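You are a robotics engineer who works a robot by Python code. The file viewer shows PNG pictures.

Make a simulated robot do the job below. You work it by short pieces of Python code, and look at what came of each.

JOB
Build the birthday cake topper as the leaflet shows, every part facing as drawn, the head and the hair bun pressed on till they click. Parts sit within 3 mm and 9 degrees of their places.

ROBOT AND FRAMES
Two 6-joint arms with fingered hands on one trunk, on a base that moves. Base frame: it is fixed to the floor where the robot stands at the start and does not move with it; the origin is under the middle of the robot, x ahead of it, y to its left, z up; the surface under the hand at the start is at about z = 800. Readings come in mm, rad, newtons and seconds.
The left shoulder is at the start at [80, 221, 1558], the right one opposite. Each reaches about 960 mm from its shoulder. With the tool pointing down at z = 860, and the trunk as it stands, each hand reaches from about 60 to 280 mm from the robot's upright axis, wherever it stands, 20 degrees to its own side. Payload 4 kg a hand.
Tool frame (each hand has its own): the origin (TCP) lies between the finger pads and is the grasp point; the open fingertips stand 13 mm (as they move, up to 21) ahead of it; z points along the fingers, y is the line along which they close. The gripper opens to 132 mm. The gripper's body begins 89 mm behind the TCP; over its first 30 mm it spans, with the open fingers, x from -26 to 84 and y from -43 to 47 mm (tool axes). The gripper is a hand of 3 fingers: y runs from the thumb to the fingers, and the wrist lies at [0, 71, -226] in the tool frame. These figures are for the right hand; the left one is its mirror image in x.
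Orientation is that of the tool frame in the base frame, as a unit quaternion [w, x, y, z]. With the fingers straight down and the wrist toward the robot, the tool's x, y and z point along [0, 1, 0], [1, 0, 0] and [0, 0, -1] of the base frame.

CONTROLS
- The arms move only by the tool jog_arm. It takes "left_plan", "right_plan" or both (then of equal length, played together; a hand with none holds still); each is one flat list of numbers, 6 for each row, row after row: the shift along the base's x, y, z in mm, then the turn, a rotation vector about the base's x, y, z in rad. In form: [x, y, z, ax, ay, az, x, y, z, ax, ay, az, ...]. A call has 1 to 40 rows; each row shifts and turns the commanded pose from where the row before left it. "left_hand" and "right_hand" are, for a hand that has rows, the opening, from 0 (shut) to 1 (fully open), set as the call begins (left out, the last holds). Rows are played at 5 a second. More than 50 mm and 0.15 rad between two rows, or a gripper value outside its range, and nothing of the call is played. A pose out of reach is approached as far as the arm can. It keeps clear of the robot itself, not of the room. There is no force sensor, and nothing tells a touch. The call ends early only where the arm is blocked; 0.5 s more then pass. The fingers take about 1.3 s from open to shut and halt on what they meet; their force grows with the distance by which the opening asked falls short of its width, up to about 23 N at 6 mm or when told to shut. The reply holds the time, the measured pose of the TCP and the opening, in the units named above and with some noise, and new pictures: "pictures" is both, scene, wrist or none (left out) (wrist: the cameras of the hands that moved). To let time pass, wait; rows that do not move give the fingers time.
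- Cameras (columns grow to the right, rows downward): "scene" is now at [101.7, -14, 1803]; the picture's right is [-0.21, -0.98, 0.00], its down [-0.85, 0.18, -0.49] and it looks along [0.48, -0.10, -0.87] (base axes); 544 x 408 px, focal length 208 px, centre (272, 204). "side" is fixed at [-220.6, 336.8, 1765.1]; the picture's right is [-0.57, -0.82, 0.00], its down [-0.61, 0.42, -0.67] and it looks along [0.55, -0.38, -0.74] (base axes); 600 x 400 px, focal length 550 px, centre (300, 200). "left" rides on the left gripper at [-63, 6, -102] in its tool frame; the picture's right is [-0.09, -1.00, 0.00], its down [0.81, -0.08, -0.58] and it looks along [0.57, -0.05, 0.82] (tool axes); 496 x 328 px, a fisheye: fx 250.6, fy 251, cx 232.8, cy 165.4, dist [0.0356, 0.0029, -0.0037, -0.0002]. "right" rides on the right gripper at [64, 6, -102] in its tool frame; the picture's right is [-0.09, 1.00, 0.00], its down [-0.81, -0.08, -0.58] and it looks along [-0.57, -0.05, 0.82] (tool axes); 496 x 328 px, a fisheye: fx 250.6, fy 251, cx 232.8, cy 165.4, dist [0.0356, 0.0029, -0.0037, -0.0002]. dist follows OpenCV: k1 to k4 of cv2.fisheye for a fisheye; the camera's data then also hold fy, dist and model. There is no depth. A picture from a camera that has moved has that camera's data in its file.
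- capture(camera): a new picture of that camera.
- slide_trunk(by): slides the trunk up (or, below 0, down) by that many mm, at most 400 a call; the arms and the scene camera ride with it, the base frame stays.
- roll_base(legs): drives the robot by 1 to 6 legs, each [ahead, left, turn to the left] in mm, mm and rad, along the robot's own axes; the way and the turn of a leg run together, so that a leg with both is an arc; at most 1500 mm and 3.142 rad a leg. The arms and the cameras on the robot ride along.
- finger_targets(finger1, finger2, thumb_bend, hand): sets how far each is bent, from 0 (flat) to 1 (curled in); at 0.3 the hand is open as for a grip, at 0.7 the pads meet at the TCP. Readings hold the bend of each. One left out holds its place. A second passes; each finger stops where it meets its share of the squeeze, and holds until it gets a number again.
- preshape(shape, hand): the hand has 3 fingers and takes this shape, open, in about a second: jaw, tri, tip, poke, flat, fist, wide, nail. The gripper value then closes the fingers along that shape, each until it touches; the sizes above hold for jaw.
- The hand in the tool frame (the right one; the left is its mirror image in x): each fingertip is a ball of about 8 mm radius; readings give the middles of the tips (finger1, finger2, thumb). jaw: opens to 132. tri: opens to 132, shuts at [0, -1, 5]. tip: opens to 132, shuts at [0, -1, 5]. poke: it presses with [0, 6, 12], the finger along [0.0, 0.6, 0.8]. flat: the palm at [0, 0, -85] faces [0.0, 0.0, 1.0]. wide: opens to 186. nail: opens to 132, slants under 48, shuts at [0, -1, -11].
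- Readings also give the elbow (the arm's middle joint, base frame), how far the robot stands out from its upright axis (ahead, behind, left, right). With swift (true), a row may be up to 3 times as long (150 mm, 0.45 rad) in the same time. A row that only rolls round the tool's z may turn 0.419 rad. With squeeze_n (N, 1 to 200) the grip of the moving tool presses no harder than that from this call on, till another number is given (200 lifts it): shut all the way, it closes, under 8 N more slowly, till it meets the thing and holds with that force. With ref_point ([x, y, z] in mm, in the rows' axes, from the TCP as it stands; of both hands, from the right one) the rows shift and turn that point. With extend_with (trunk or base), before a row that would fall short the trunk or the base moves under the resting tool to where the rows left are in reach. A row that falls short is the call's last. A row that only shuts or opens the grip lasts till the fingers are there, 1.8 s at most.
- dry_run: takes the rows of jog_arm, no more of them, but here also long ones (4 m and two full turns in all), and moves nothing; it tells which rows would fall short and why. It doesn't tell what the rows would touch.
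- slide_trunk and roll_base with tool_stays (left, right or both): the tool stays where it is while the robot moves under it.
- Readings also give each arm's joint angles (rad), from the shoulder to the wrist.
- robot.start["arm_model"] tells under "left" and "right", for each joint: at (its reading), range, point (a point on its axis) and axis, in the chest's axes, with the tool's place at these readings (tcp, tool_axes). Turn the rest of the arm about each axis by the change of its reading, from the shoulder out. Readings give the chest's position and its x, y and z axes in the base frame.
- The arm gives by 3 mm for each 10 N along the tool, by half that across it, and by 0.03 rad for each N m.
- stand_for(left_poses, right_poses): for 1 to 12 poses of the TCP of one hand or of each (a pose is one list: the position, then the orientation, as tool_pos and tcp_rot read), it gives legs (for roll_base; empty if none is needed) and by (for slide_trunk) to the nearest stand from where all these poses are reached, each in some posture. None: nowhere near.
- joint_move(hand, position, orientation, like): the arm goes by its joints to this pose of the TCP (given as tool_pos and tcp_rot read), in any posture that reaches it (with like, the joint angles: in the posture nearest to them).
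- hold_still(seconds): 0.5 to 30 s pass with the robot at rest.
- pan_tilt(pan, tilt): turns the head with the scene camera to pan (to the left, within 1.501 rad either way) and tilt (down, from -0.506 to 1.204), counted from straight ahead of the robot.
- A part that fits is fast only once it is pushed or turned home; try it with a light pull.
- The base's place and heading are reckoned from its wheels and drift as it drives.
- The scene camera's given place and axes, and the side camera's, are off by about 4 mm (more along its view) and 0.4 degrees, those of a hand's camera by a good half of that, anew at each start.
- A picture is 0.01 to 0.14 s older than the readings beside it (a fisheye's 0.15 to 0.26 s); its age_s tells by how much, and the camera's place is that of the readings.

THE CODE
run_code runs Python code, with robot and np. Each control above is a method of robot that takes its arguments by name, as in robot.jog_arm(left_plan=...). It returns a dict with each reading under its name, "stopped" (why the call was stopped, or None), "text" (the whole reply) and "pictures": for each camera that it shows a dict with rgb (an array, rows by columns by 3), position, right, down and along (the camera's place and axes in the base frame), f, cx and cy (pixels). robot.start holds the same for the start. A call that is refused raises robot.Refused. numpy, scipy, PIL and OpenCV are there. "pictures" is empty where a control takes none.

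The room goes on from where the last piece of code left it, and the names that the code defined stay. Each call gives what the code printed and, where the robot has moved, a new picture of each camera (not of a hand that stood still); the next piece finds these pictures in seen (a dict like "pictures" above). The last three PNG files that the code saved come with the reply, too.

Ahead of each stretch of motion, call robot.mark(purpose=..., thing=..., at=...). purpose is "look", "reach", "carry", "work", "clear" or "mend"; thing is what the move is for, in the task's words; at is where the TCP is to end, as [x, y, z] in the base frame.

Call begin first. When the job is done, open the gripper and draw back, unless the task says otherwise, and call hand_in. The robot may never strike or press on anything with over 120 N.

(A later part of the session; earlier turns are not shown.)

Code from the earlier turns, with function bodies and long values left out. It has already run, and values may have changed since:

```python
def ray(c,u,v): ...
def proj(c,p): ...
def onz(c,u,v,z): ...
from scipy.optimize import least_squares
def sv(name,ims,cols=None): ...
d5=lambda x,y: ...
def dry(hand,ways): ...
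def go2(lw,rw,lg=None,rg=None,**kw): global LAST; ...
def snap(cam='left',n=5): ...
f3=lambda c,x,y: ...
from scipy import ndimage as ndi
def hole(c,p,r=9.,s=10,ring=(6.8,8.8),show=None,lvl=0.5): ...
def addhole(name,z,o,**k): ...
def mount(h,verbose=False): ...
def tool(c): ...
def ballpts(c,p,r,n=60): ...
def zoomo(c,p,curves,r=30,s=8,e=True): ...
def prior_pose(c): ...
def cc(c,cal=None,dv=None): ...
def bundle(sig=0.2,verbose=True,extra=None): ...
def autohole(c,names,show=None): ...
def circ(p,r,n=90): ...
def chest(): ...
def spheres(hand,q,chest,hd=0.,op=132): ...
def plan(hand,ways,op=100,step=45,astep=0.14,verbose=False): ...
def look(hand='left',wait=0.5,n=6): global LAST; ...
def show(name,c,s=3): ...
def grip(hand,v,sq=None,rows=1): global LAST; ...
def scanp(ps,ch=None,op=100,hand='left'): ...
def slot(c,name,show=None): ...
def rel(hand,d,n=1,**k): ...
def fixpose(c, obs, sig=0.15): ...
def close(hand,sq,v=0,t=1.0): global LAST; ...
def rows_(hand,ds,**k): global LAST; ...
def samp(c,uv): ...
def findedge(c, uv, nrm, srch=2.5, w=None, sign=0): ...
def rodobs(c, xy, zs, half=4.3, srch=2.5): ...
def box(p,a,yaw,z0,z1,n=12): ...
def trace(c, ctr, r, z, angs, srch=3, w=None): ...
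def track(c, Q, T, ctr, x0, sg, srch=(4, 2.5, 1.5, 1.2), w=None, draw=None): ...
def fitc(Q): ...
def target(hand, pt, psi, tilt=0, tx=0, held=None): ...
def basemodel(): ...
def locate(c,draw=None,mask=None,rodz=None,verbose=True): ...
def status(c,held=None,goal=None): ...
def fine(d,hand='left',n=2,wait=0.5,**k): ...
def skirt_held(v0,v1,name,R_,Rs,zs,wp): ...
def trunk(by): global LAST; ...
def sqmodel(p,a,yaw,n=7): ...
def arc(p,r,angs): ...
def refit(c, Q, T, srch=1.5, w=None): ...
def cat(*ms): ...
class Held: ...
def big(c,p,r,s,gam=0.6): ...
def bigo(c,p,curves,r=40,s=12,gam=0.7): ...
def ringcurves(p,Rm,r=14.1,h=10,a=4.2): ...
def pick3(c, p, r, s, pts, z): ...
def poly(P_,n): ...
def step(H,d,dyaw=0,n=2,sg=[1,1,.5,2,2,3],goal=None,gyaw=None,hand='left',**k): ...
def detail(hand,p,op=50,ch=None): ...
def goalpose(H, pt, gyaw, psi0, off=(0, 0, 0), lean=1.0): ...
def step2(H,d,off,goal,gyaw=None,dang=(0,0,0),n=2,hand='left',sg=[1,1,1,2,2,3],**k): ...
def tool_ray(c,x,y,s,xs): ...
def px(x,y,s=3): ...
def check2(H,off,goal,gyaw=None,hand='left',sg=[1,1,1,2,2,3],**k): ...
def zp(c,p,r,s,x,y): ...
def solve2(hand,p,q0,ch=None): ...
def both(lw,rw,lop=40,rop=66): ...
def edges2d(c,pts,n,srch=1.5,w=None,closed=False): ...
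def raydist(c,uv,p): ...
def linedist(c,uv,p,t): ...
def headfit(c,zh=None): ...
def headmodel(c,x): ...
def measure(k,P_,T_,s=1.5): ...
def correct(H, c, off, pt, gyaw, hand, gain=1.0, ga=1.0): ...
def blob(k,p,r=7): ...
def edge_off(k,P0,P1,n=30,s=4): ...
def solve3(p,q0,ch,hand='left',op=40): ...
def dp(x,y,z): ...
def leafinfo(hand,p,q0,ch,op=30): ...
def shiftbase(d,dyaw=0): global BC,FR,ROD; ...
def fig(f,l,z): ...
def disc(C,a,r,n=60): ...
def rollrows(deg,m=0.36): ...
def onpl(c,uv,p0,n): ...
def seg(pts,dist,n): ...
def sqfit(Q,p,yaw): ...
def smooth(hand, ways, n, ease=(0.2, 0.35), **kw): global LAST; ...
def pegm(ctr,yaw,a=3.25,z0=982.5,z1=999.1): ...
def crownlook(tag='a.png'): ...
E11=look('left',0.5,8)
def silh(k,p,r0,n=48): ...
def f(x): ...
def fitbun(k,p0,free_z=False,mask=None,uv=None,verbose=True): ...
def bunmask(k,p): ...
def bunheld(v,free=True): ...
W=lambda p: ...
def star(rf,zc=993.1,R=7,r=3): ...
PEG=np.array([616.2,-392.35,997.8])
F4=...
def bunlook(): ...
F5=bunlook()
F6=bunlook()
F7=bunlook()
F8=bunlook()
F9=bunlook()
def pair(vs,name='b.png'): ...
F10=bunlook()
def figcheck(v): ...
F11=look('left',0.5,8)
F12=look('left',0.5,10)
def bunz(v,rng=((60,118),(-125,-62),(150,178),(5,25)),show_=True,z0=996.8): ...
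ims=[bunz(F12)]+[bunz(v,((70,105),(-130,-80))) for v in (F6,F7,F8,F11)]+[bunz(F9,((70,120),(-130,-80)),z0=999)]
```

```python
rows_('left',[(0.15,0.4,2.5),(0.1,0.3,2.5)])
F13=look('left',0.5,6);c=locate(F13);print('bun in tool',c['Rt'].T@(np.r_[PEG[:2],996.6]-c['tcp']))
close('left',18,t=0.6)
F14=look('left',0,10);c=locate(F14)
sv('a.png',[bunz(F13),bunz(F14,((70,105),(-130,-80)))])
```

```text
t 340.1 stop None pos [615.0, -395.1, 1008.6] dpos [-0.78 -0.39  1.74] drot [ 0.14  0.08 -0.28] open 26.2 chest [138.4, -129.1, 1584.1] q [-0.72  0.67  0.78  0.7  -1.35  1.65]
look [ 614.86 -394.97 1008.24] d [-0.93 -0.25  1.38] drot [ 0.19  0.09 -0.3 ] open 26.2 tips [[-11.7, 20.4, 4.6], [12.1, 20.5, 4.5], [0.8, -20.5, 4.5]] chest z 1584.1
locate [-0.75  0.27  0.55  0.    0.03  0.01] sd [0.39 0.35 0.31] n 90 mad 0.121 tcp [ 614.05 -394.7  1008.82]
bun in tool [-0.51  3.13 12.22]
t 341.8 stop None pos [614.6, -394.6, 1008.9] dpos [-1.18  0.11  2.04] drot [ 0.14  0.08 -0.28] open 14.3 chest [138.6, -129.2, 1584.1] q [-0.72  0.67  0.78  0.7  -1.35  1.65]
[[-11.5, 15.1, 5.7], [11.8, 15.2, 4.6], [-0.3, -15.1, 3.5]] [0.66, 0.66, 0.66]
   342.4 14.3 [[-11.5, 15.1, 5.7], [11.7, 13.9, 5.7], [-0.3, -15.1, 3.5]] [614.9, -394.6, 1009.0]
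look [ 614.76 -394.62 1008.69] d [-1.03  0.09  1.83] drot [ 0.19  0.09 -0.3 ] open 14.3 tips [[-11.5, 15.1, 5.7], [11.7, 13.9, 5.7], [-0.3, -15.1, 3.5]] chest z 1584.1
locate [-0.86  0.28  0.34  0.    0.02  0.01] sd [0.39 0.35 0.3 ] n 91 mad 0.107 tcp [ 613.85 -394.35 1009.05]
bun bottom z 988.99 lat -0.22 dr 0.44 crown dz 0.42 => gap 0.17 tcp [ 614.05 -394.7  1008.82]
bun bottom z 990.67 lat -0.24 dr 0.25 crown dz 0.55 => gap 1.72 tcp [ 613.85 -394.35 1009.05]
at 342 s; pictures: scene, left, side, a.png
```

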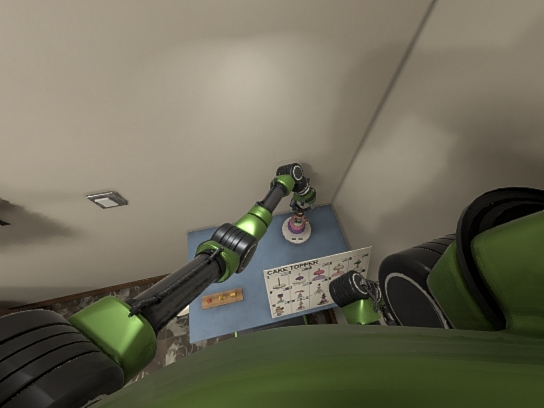

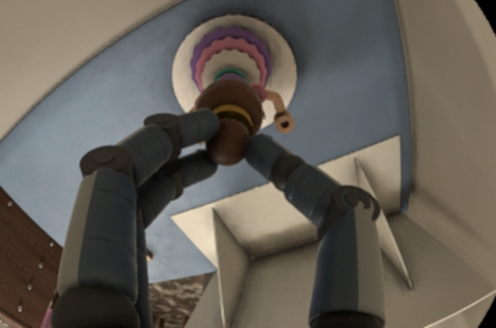

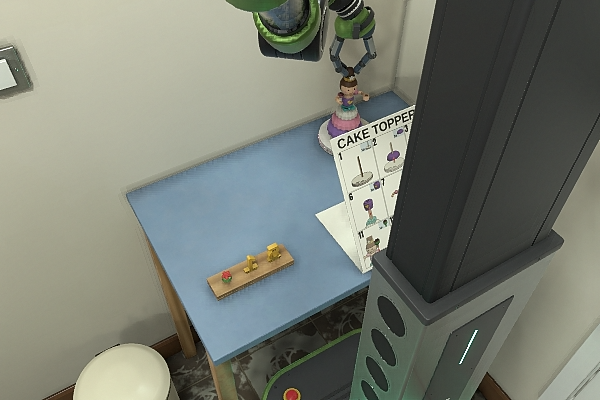

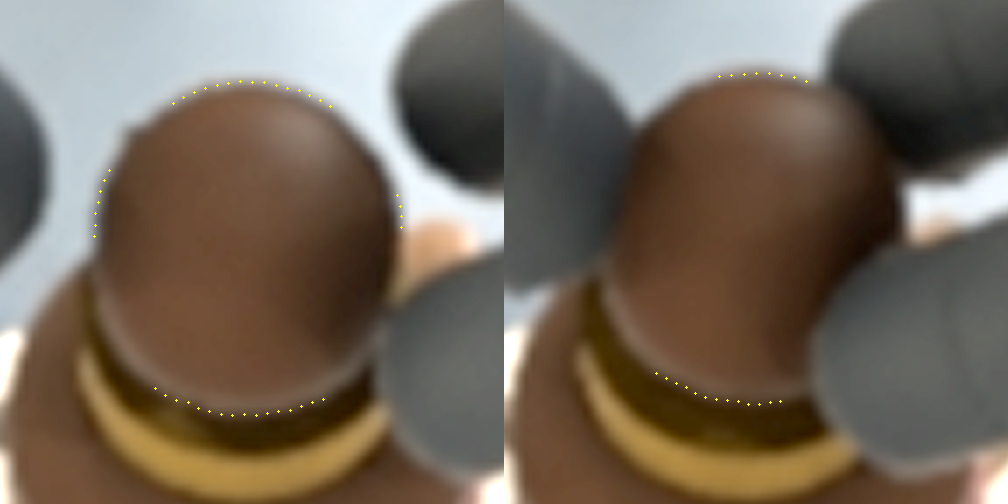

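```python
robot.mark(purpose='work',thing='hair bun',at=[614.5,-394.8,1006])
rows_('left',[(0.4,-0.3,-1.2),(0,0,-1.5),(0,0,-1.5),(0,0,-1.5),(0,0,-1.5),(-0.1,0.1,-1.5),(-0.1,0.1,-1.5),(-0.1,0.1,-1.5),(-0.1,0.1,-1.3)])
F15=look('left',0.6,10);c=locate(F15)
sv('a.png',[bunz(F14,((70,105),(-130,-80))),bunz(F15,((70,105),(-130,-80))),big(c,np.r_[PEG[:2],996],60,4.2)[::-1,::-1]])
```

```text
t 344.4 stop None pos [616.2, -397.0, 1006.4] dpos [ 0.42 -2.39 12.54] drot [ 0.01 -0.36 -0.28] open 15.6 chest [136.3, -125.8, 1584.8] q [-0.72  0.69  0.73  0.7  -1.32  1.62]
look [ 615.49 -397.56 1005.18] d [-0.3  -2.95 11.32] drot [-0.03 -0.34 -0.3 ] open 15.6 tips [[-11.9, 14.0, 5.0], [11.4, 14.0, 4.2], [-0.4, -14.4, 3.1]] chest z 1584.7
locate [-0.38  0.59  0.27  0.01  0.02  0.  ] sd [0.35 0.37 0.29] n 87 mad 0.078 tcp [ 615.08 -396.96 1005.47]
bun bottom z 990.67 lat -0.24 dr 0.25 crown dz 0.55 => gap 1.72 tcp [ 613.85 -394.35 1009.05]
bun bottom z 989.38 lat -0.94 dr -1.42 crown dz 0.36 => gap 0.62 tcp [ 615.08 -396.96 1005.47]
at 345 s; pictures: scene, left, side, a.png
```

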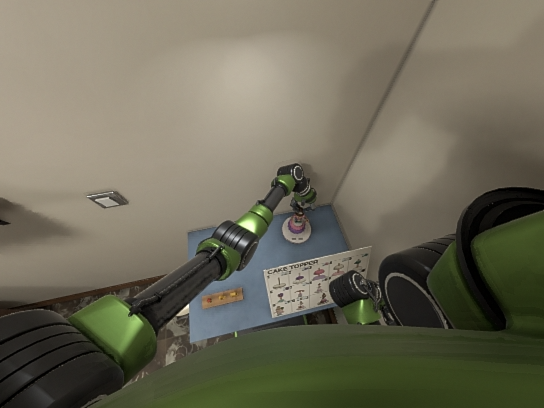

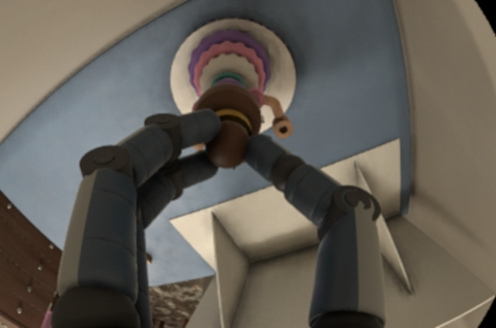

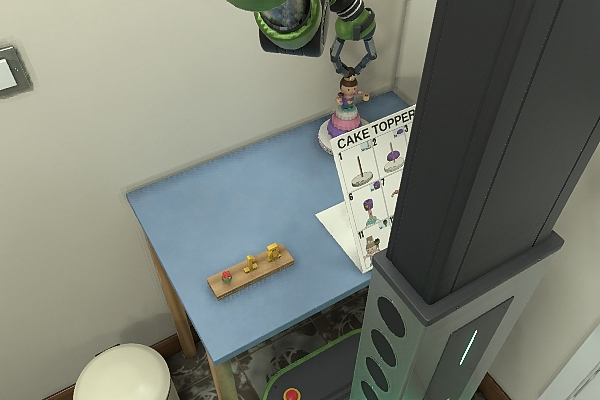

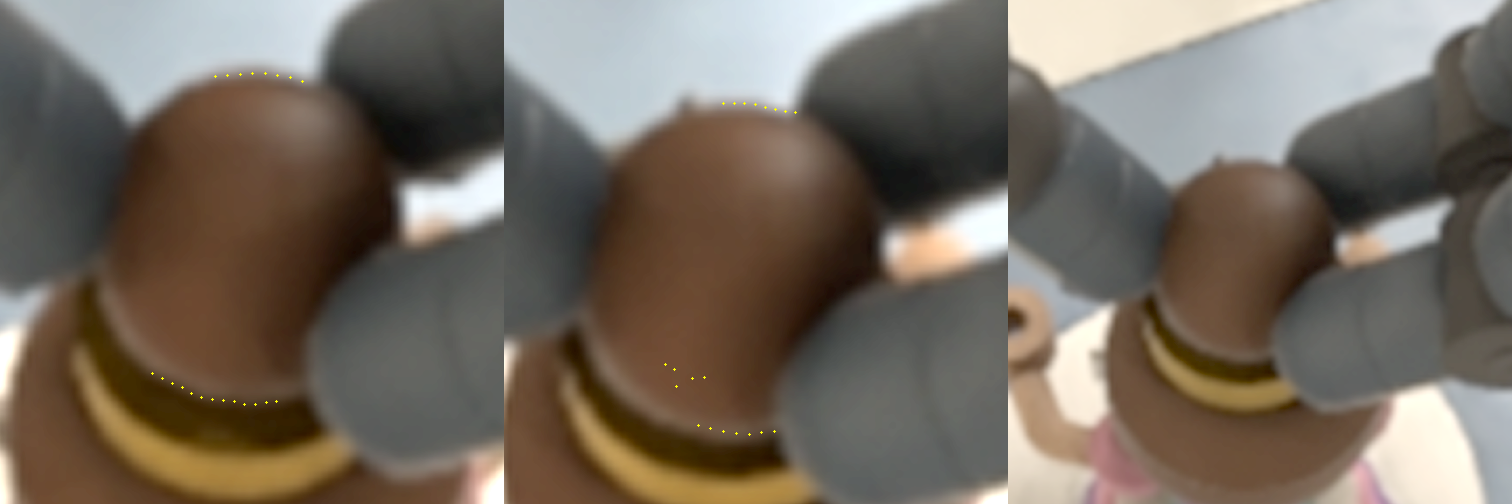

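```python
for v in (F12,F14,F15): figcheck(v)
def band(v):
    # widths along the picture's vertical through the figure: bun's lower outline, crown's rim, crown's lower edge
    c=cc(v);out=[]
    A=np.degrees(np.arctan2(*(c['position'][:2]-PEG[:2])[::-1]));prof=[]
    for da in (-16,-12,-8,-4,0):
        e=np.array([np.cos(np.radians(A+da)),np.sin(np.radians(A+da)),0]);rr=np.arange(3,22,0.05);s=samp(c,proj(c,np.r_[PEG[:2],988.4]+rr[:,None]*e));prof.append(s)
    s=np.mean(prof,0);gb=np.gradient(ndi.gaussian_filter1d(s[:,2],4));gg=np.gradient(ndi.gaussian_filter1d(s[:,1],4))
    i1=np.argmax(gg*(rr>10)*(rr<17));i0=np.argmin(gb*(rr<rr[i1]));i2=np.argmin(gg*(rr>rr[i1]))
    print('bun edge %.2f rim %.2f lower %.2f  band %.2f  to lower %.2f'%(rr[i0],rr[i1],rr[i2],rr[i1]-rr[i0],rr[i2]-rr[i0]),'tcp z %.1f'%c['tcp'][2])
for n_ in ('F6','F7','F8','F9','F11','F12','F13','F14','F15'): print(n_,end=' ');band(globals()[n_])
pair([F12,F8,F15],'a.png')
```

```text
head left/right/bottom px 0.98 1.68 0.46 mm/px 0.64 | crown 988.4 -0.47 crown 980.4 0.42 ring [ 579.67 -421.34    7.47]
head left/right/bottom px 1.04 1.59 0.4 mm/px 0.66 | crown 988.4 -0.74 crown 980.4 0.29 ring [ 579.66 -421.31    7.48]
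head left/right/bottom px 1.75 1.27 1.16 mm/px 0.65 | crown 988.4 2.47 crown 980.4 -2.9 ring [ 579.86 -421.52    7.45]
F6 bun edge 9.90 rim 13.55 lower 17.00  band 3.65  to lower 7.10 tcp z 1004.3
F7 bun edge 10.35 rim 13.60 lower 17.15  band 3.25  to lower 6.80 tcp z 1002.6
F8 bun edge 10.50 rim 13.95 lower 17.40  band 3.45  to lower 6.90 tcp z 1002.1
F9 bun edge 8.30 rim 13.20 lower 16.65  band 4.90  to lower 8.35 tcp z 1007.0
F11 bun edge 9.90 rim 13.30 lower 16.80  band 3.40  to lower 6.90 tcp z 1004.9
F12 bun edge 9.70 rim 13.35 lower 16.80  band 3.65  to lower 7.10 tcp z 1004.6
F13 bun edge 9.85 rim 13.25 lower 16.65  band 3.40  to lower 6.80 tcp z 1008.8
F14 bun edge 8.75 rim 13.20 lower 16.60  band 4.45  to lower 7.85 tcp z 1009.1
F15 bun edge 11.85 rim 15.00 lower 18.10  band 3.15  to lower 6.25 tcp z 1005.5
at 345 s; pictures: a.png
```

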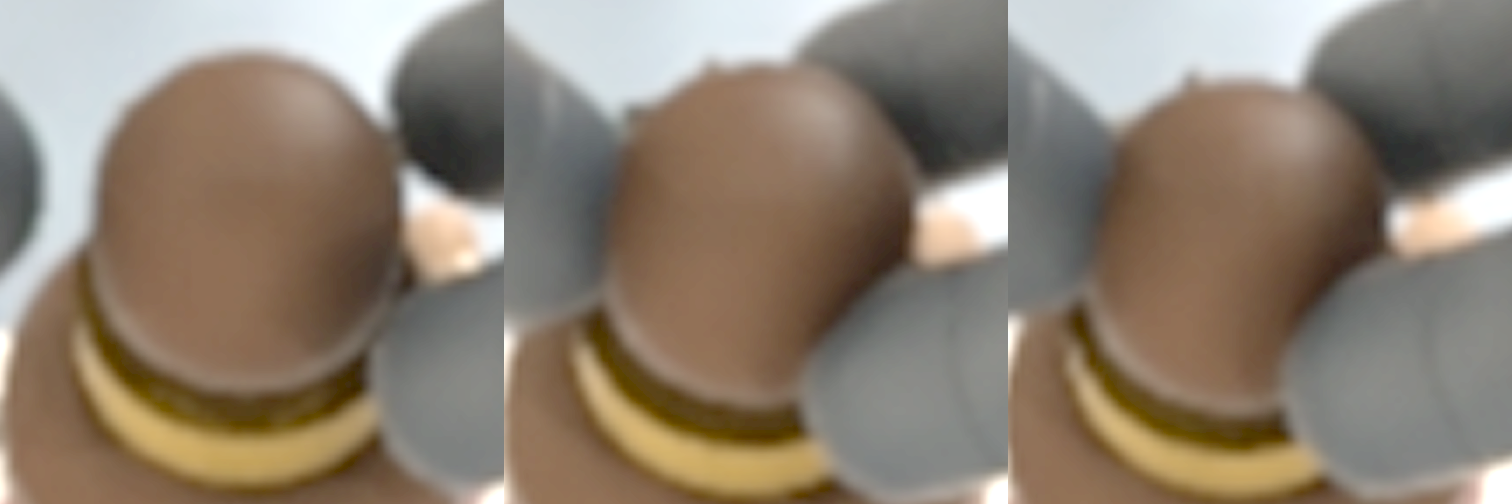

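```python
rows_('left',[(0.1,-0.1,2.5),(0.1,-0.1,2.5),(0.1,-0.1,2.5),(0,0,2.2),(0,0,1.5)])
F16=look('left',0.5,10);c=locate(F16);band(F16)
rows_('left',[(0,0,1),(0,0,1),(0,0,0.8)])
F17=look('left',0.5,10);c=locate(F17);band(F17)
pair([F15,F16,F17],'a.png')
```

```text
t 346.2 stop None pos [614.6, -395.9, 1005.8] dpos [-1.48 -0.99  0.74] drot [ 0.22 -0.07 -0.28] open 15.5 chest [138.0, -127.4, 1584.0] q [-0.72  0.68  0.76  0.7  -1.34  1.64]
look [ 614.52 -395.56 1006.58] d [-1.57 -0.65  1.52] drot [ 0.25  0.02 -0.31] open 15.4 tips [[-11.9, 14.5, 5.0], [11.4, 14.0, 4.2], [-0.4, -14.4, 3.1]] chest z 1584.1
locate [-0.17  0.12  0.38 -0.    0.01  0.01] sd [0.34 0.35 0.29] n 91 mad 0.094 tcp [ 614.33 -395.45 1006.97]
bun edge 10.35 rim 13.60 lower 17.00  band 3.25  to lower 6.65 tcp z 1007.0
t 348.2 stop None pos [614.3, -396.4, 1011.4] dpos [-1.78 -1.49  3.54] drot [ 0.11 -0.03 -0.28] open 14.9 chest [137.8, -127.2, 1584.2] q [-0.72  0.67  0.78  0.7  -1.36  1.65]
look [ 615.12 -395.69 1010.85] d [-0.96 -0.78  2.99] drot [ 0.19  0.   -0.25] open 15.5 tips [[-11.9, 14.5, 5.0], [12.3, 14.2, 5.6], [0.0, -15.4, 2.9]] chest z 1584.1
locate [-0.59  0.49 -0.06  0.01  0.01  0.  ] sd [0.37 0.36 0.28] n 91 mad 0.1 tcp [ 614.5  -395.19 1010.81]
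bun edge 8.60 rim 13.30 lower 16.60  band 4.70  to lower 8.00 tcp z 1010.8
at 349 s; pictures: scene, left, side, a.png
```

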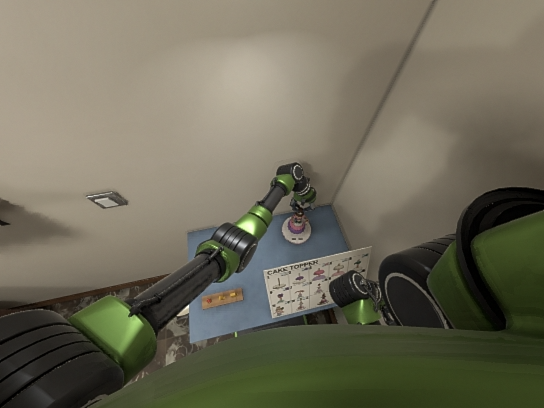

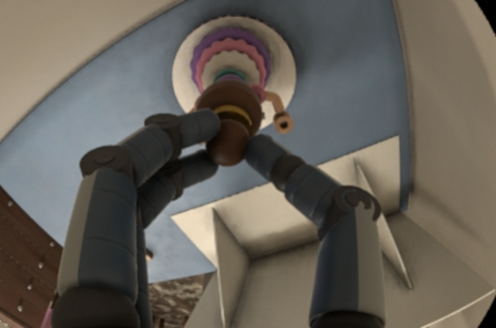

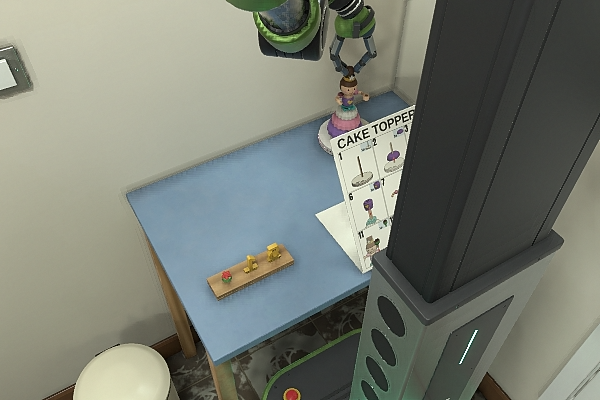

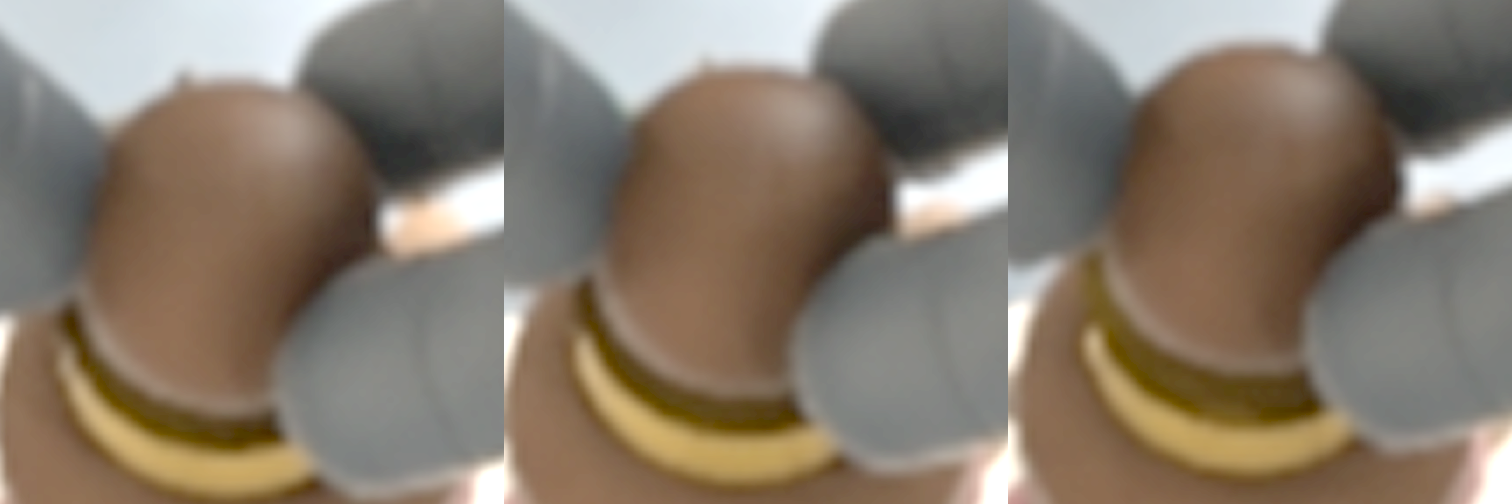

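```python
robot.mark(purpose='mend',thing='hair bun',at=[614.5,-395,1019])
rows_('left',[(0,0,0),(0,0,0),(0,0,0),(0,0,1),(0,0,1),(0,0,0.8)],left_hand=0,squeeze_n=2)
F18=look('left',0.6,10);c=locate(F18);band(F18)
pair([F16,F17,F18],'a.png')
```

```text
t 350.5 stop None pos [614.8, -395.4, 1012.1] dpos [-1.28 -0.49  1.44] drot [ 0.11 -0.03 -0.28] open 14.4 chest [138.1, -127.4, 1584.1] q [-0.72  0.67  0.79  0.7  -1.36  1.66]
look [ 615.13 -395.22 1011.79] d [-0.96 -0.31  1.13] drot [ 0.14  0.01 -0.29] open 14.0 tips [[-12.4, 16.6, 5.8], [12.0, 15.2, 4.2], [-0.2, -16.0, 4.3]] chest z 1584.1
locate [-0.44  0.41  1.15  0.01  0.02  0.  ] sd [0.38 0.37 0.33] n 90 mad 0.106 tcp [ 614.64 -394.8  1012.97]
bun edge 8.20 rim 13.30 lower 16.55  band 5.10  to lower 8.35 tcp z 1013.0
at 351 s; pictures: scene, side, a.png
```

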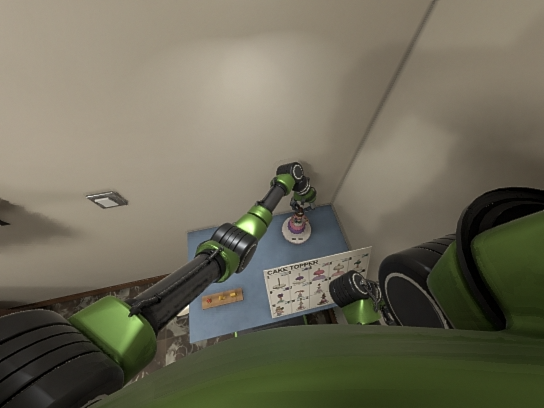

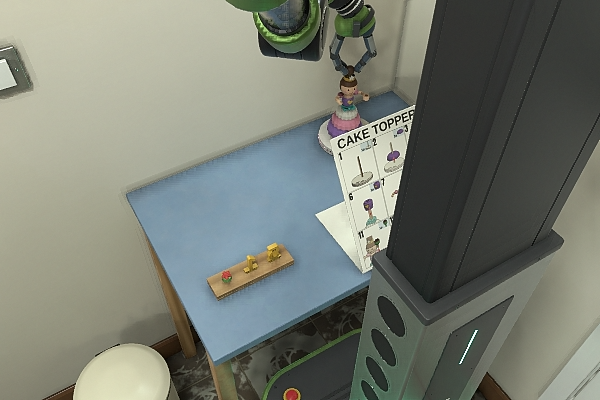

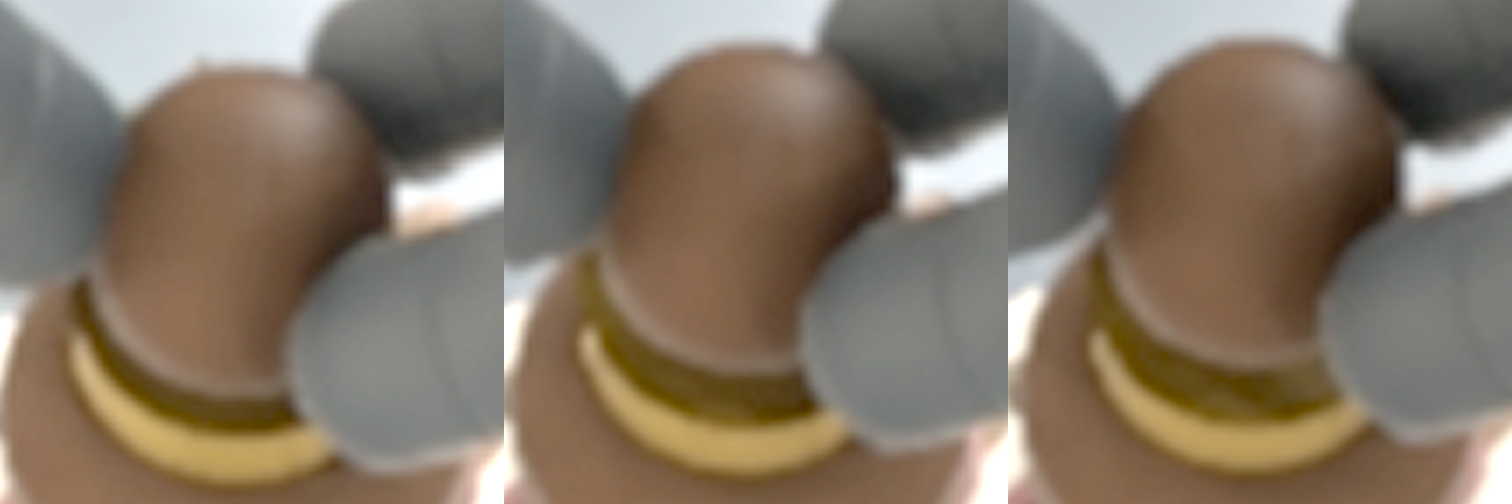

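```python
rows_('left',[(0,0,0),(0,0,0),(0,0,0),(0,0,0),(0,0,1.5),(0,0,2.5),(0,0,2.5),(0,0,1.5)],left_hand=0,squeeze_n=18)
F19=look('left',0.6,10);c=locate(F19);figcheck(F19)
def bunxy(v,hz):
    # bun's centre from its outline, at a known depth hz in the tool
    c=cc(v);p0=c['tcp']+c['Rt']@[0,3,hz];P=ballpts(c,p0,12,90);uv=proj(c,P);u0=proj(c,p0);n=uv-u0;n/=np.linalg.norm(n,axis=1)[:,None]
    a=np.degrees(np.arctan2(n[:,1],-n[:,0]));k=((a>72)&(a<125))|((a<-80)&(a>-160))|((a>0)&(a<14))
    o,g=findedge(c,uv[k],n[k],3.5,np.array([0,0,1.]));pts=uv[k]+o[:,None]*n[k]
    d0=np.array([ray(c,*u) for u in pts]);S=np.array([1/11.58,1/11.58,1/13.34]);d=d0*S;d/=np.linalg.norm(d,axis=1)[:,None]
    f=lambda x:np.r_[(np.linalg.norm(np.cross(d,(p0+[x[0],x[1],0]-c['position'])*S),axis=1)-1-x[2]/11.5)*11.5/0.25,(x[2]-0.3)/0.1]
    r=least_squares(f,[0,0,0.3],loss='cauchy');p=p0+[*r.x[:2],0];print('bun in tool',c['Rt'].T@(p-c['tcp']),'bottom-peg',p-[0,0,7.8]-PEG)
    return bigo(c,np.r_[PEG[:2],1000],[(np.array([onz(c,*u,1000) for u in pts]),(255,255,0)),(arc(np.r_[PEG[:2],988.4],13.6,np.arange(0,360,8))[0],(0,255,0))],r=48,s=7.9)
sv('a.png',[bunxy(F19,11.8),bunxy(F17,11.8)])
```

```text
t 353.1 stop None pos [614.4, -395.6, 1021.3] dpos [-1.68 -0.69  2.64] drot [ 0.11 -0.03 -0.28] open 13.4 chest [138.1, -127.4, 1584.1] q [-0.72  0.66  0.82  0.7  -1.38  1.67]
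look [ 615.65 -395.51 1020.95] d [-0.43 -0.6   2.29] drot [ 0.15  0.03 -0.28] open 13.4 tips [[-12.3, 14.8, 5.2], [11.9, 14.2, 4.7], [0.4, -15.4, 2.3]] chest z 1584.1
locate [-0.34  0.87 -0.25  0.01  0.   -0.  ] sd [0.36 0.39 0.3 ] n 93 mad 0.09 tcp [ 615.31 -394.64 1020.71]
head left/right/bottom px 0.63 1.72 0.14 mm/px 0.7 | crown 988.4 3.12 crown 980.4 0.12 ring [ 579.42 -421.18    7.46]
bun in tool [-0.38  2.48 11.8 ] bottom-peg [ 0.79 -0.41  3.31]
bun in tool [ 0.29  2.4  11.8 ] bottom-peg [-0.61 -0.65 -6.58]
at 354 s; pictures: scene, left, side, a.png
```

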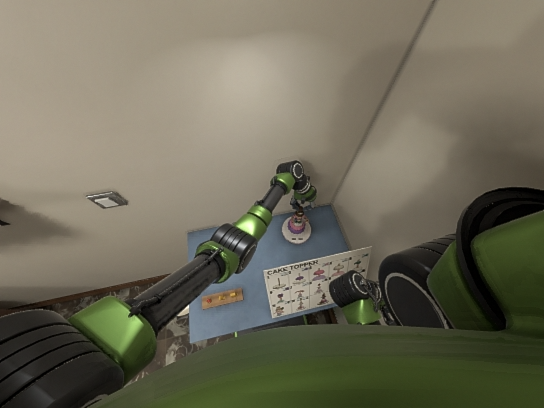

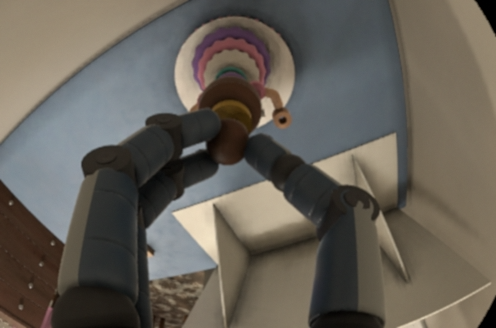

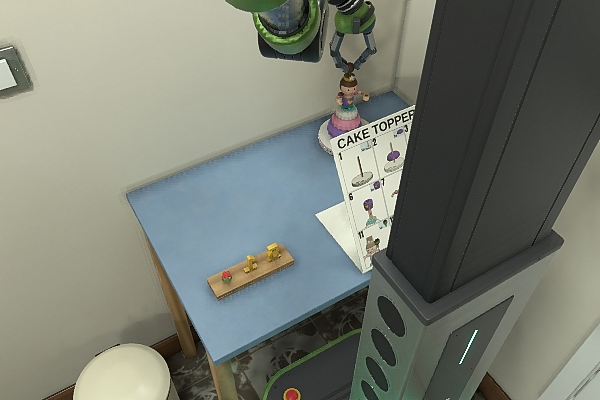

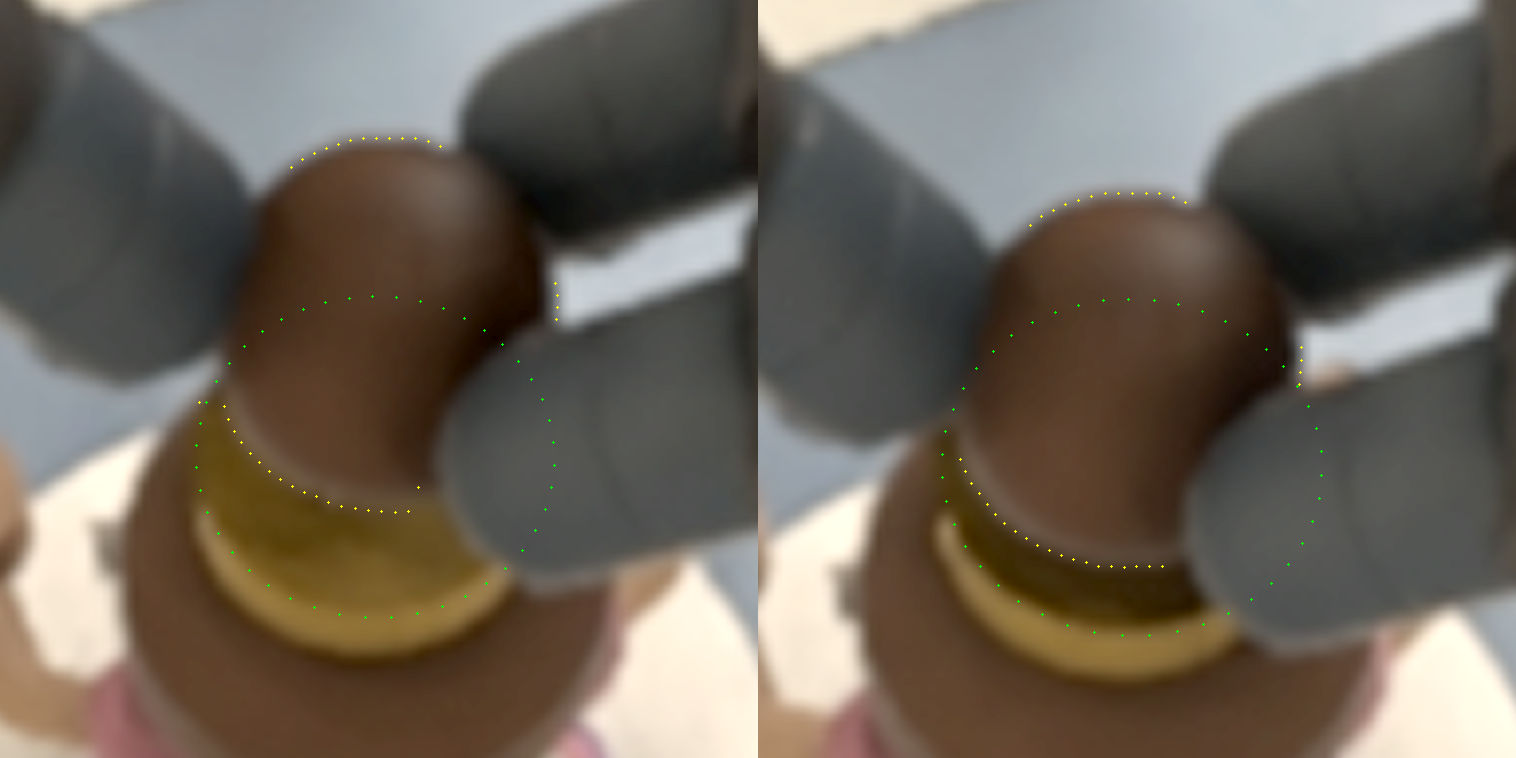

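```python
robot.mark(purpose='work',thing='hair bun',at=[614.6,-394.7,1007])
rows_('left',[(-0.2,0.2,-1.5),(0,0,-1.5),(0,0,-1.5),(0,0,-2),(0,0,-2),(0,0,-2),(0,0,-1.5)])
F20=look('left',0.5,10);c=locate(F20);band(F20);figcheck(F20)
sv('a.png',[bunxy(F20,12.3),bunxy(F13,12.2)])
```

```text
t 355.5 stop None pos [613.8, -394.9, 1007.5] dpos [-2.08 -0.19  0.84] drot [ 0.11 -0.03 -0.28] open 13.5 chest [138.1, -127.5, 1584.2] q [-0.72  0.67  0.78  0.7  -1.35  1.65]
look [ 614.02 -395.06 1007.93] d [-1.87 -0.34  1.27] drot [ 0.1   0.02 -0.29] open 13.5 tips [[-12.3, 14.8, 5.2], [11.9, 14.2, 4.7], [0.4, -15.4, 2.3]] chest z 1584.2
locate [ 0.02  0.78  1.3   0.02  0.   -0.  ] sd [0.34 0.39 0.32] n 90 mad 0.095 tcp [ 614.03 -394.24 1009.25]
bun edge 8.95 rim 13.00 lower 16.30  band 4.05  to lower 7.35 tcp z 1009.2
head left/right/bottom px 0.98 1.64 -0.07 mm/px 0.66 | crown 988.4 -1.13 crown 980.4 -0.32 ring [ 579.44 -421.14    7.45]
bun in tool [-0.05  2.47 12.3 ] bottom-peg [-0.76  0.16 -8.65]
bun in tool [-0.45  2.53 12.2 ] bottom-peg [-0.39 -0.46 -8.97]
at 356 s; pictures: scene, left, side, a.png
```

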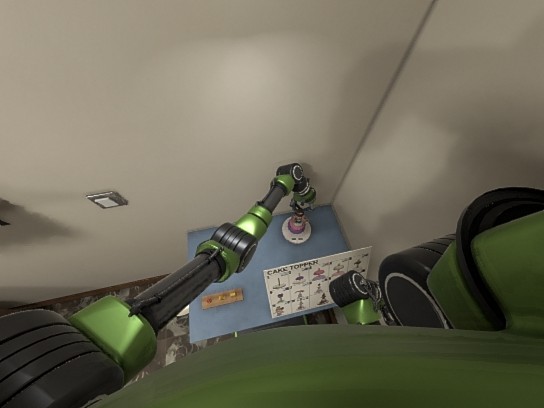

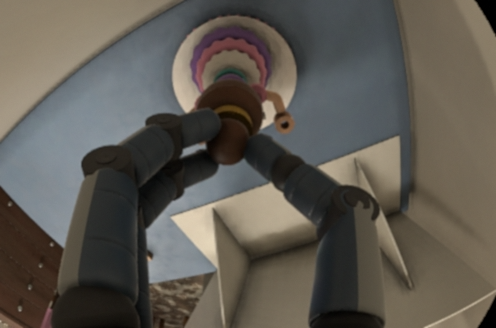

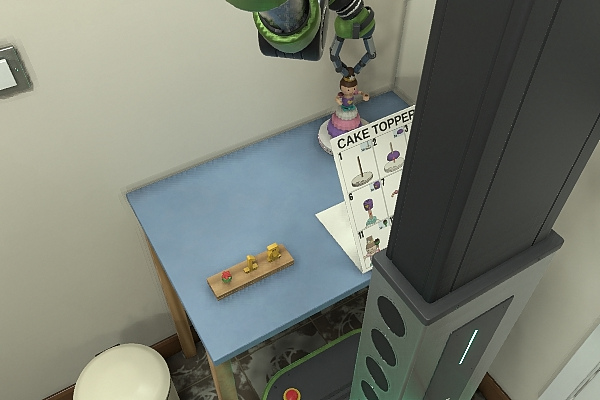

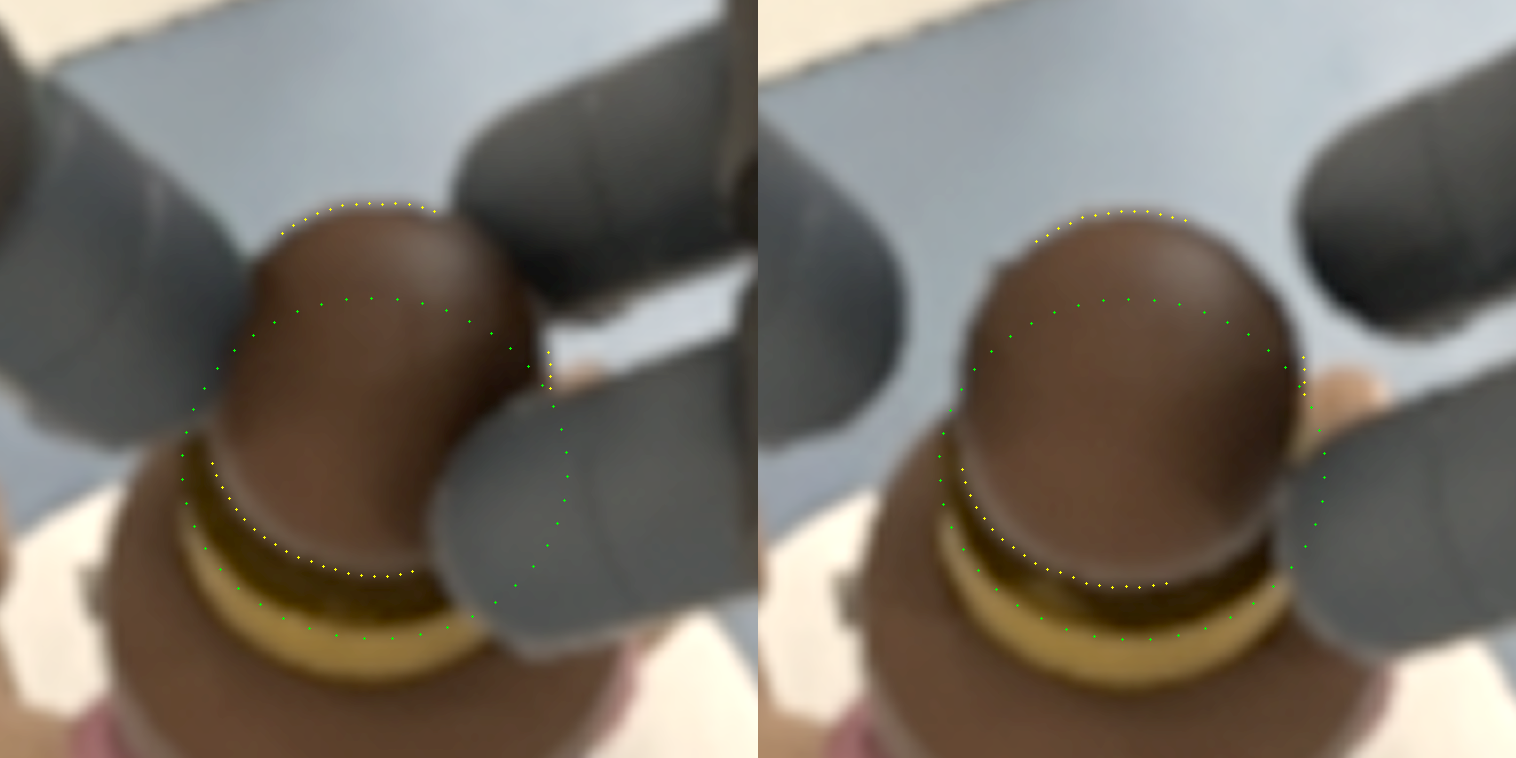

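```python
rows_('left',[(0.5,-0.2,-1.3),(0,0.1,-1.4),(-0.15,0.2,-1.4),(-0.15,0.2,-1.4),(-0.15,0.2,-1.4),(-0.15,0.2,-1.4)])
F21=look('left',0.5,10);c=locate(F21);band(F21);figcheck(F21)
sv('a.png',[bunxy(F21,11.0),bunxy(F13,12.2)])
```

```text
t 357.4 stop None pos [614.9, -395.5, 1007.7] dpos [-0.88 -1.49  9.34] drot [-0.07 -0.22 -0.28] open 15.1 chest [135.9, -126.8, 1584.4] q [-0.72  0.68  0.75  0.7  -1.33  1.63]
look [ 615.22 -396.24 1006.13] d [-0.56 -2.22  7.77] drot [-0.04 -0.21 -0.29] open 15.2 tips [[-12.0, 13.7, 4.9], [12.2, 13.1, 4.4], [0.0, -13.8, 3.0]] chest z 1584.3
locate [-0.05  0.31  0.39  0.01  0.01  0.  ] sd [0.34 0.36 0.3 ] n 86 mad 0.076 tcp [ 615.15 -395.91 1006.54]
bun edge 11.20 rim 14.45 lower 17.65  band 3.25  to lower 6.45 tcp z 1006.5
head left/right/bottom px 1.26 1.8 0.78 mm/px 0.65 | crown 988.4 1.28 crown 980.4 1.59 ring [ 579.86 -421.31    7.47]
bun in tool [ 0.32  2.38 11.  ] bottom-peg [  0.05  -1.42 -10.06]
bun in tool [-0.45  2.53 12.2 ] bottom-peg [-0.39 -0.46 -8.97]
at 359 s; pictures: scene, side, a.png
```

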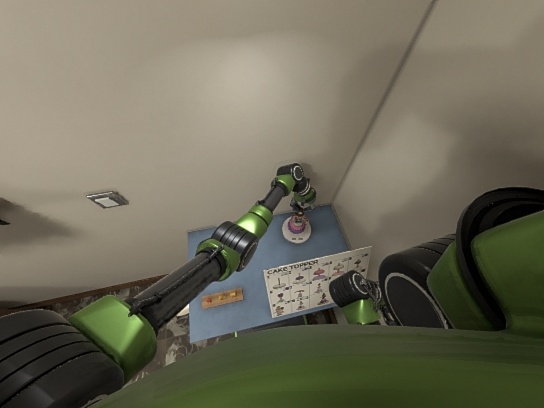

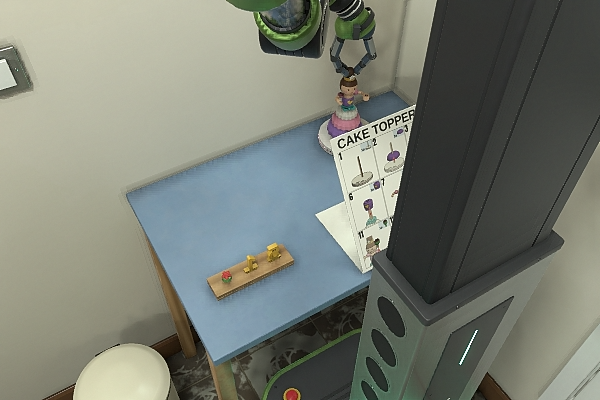

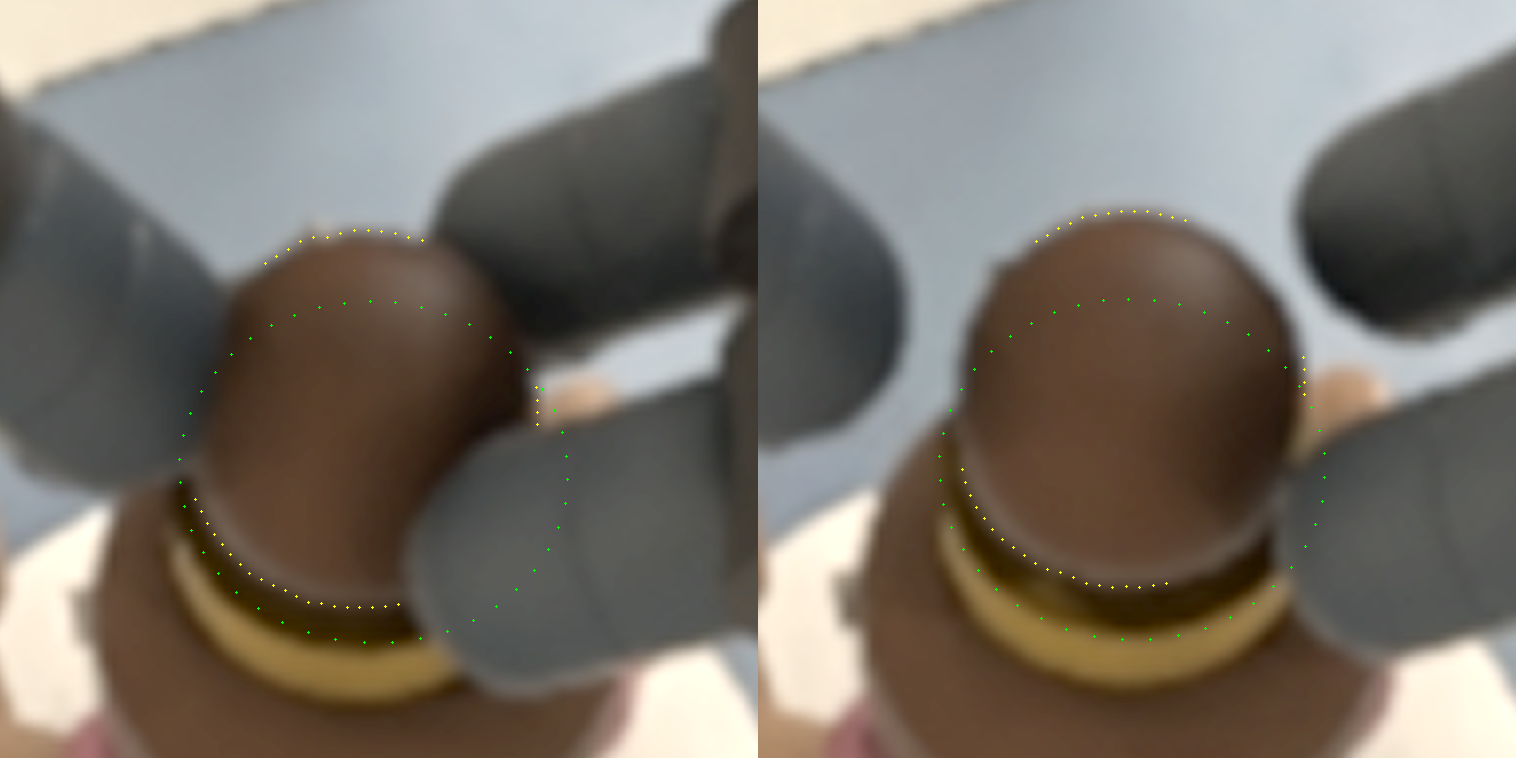

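```python
rows_('left',[(-0.4,1.0,-0.5),(-0.25,0.5,-1.3),(-0.2,0.4,-1.3),(-0.2,0.4,-1.3),(-0.2,0.4,-1.3)],left_hand=0,squeeze_n=22)
F22=look('left',0.7,10);c=locate(F22);band(F22);figcheck(F22)
sv('a.png',[bunxy(F22,10.5),bunxy(F13,12.2)])
```

```text
t 359.7 stop None pos [614.1, -395.4, 1004.8] dpos [-0.43 -4.09 12.14] drot [-0.21 -0.3  -0.39] open 15.6 chest [135.4, -126.5, 1584.1] q [-0.72  0.68  0.75  0.7  -1.33  1.63]
look [ 615.28 -395.14 1004.91] d [ 0.74 -3.83 12.25] drot [-0.13 -0.32 -0.34] open 15.6 tips [[-12.0, 13.9, 4.2], [12.2, 13.1, 4.4], [0.0, -13.8, 3.0]] chest z 1584.0
locate [-0.19 -0.03  0.69 -0.01  0.02  0.01] sd [0.35 0.35 0.31] n 87 mad 0.093 tcp [ 615.05 -395.2  1005.61]
bun edge 10.85 rim 14.10 lower 17.45  band 3.25  to lower 6.60 tcp z 1005.6
head left/right/bottom px 1.04 1.74 1.06 mm/px 0.65 | crown 988.4 0.91 crown 980.4 1.6 ring [ 579.89 -421.44    7.45]
bun in tool [ 0.33  2.41 10.5 ] bottom-peg [ -0.03  -0.69 -10.48]
bun in tool [-0.45  2.53 12.2 ] bottom-peg [-0.39 -0.46 -8.97]
at 360 s; pictures: scene, side, a.png
```

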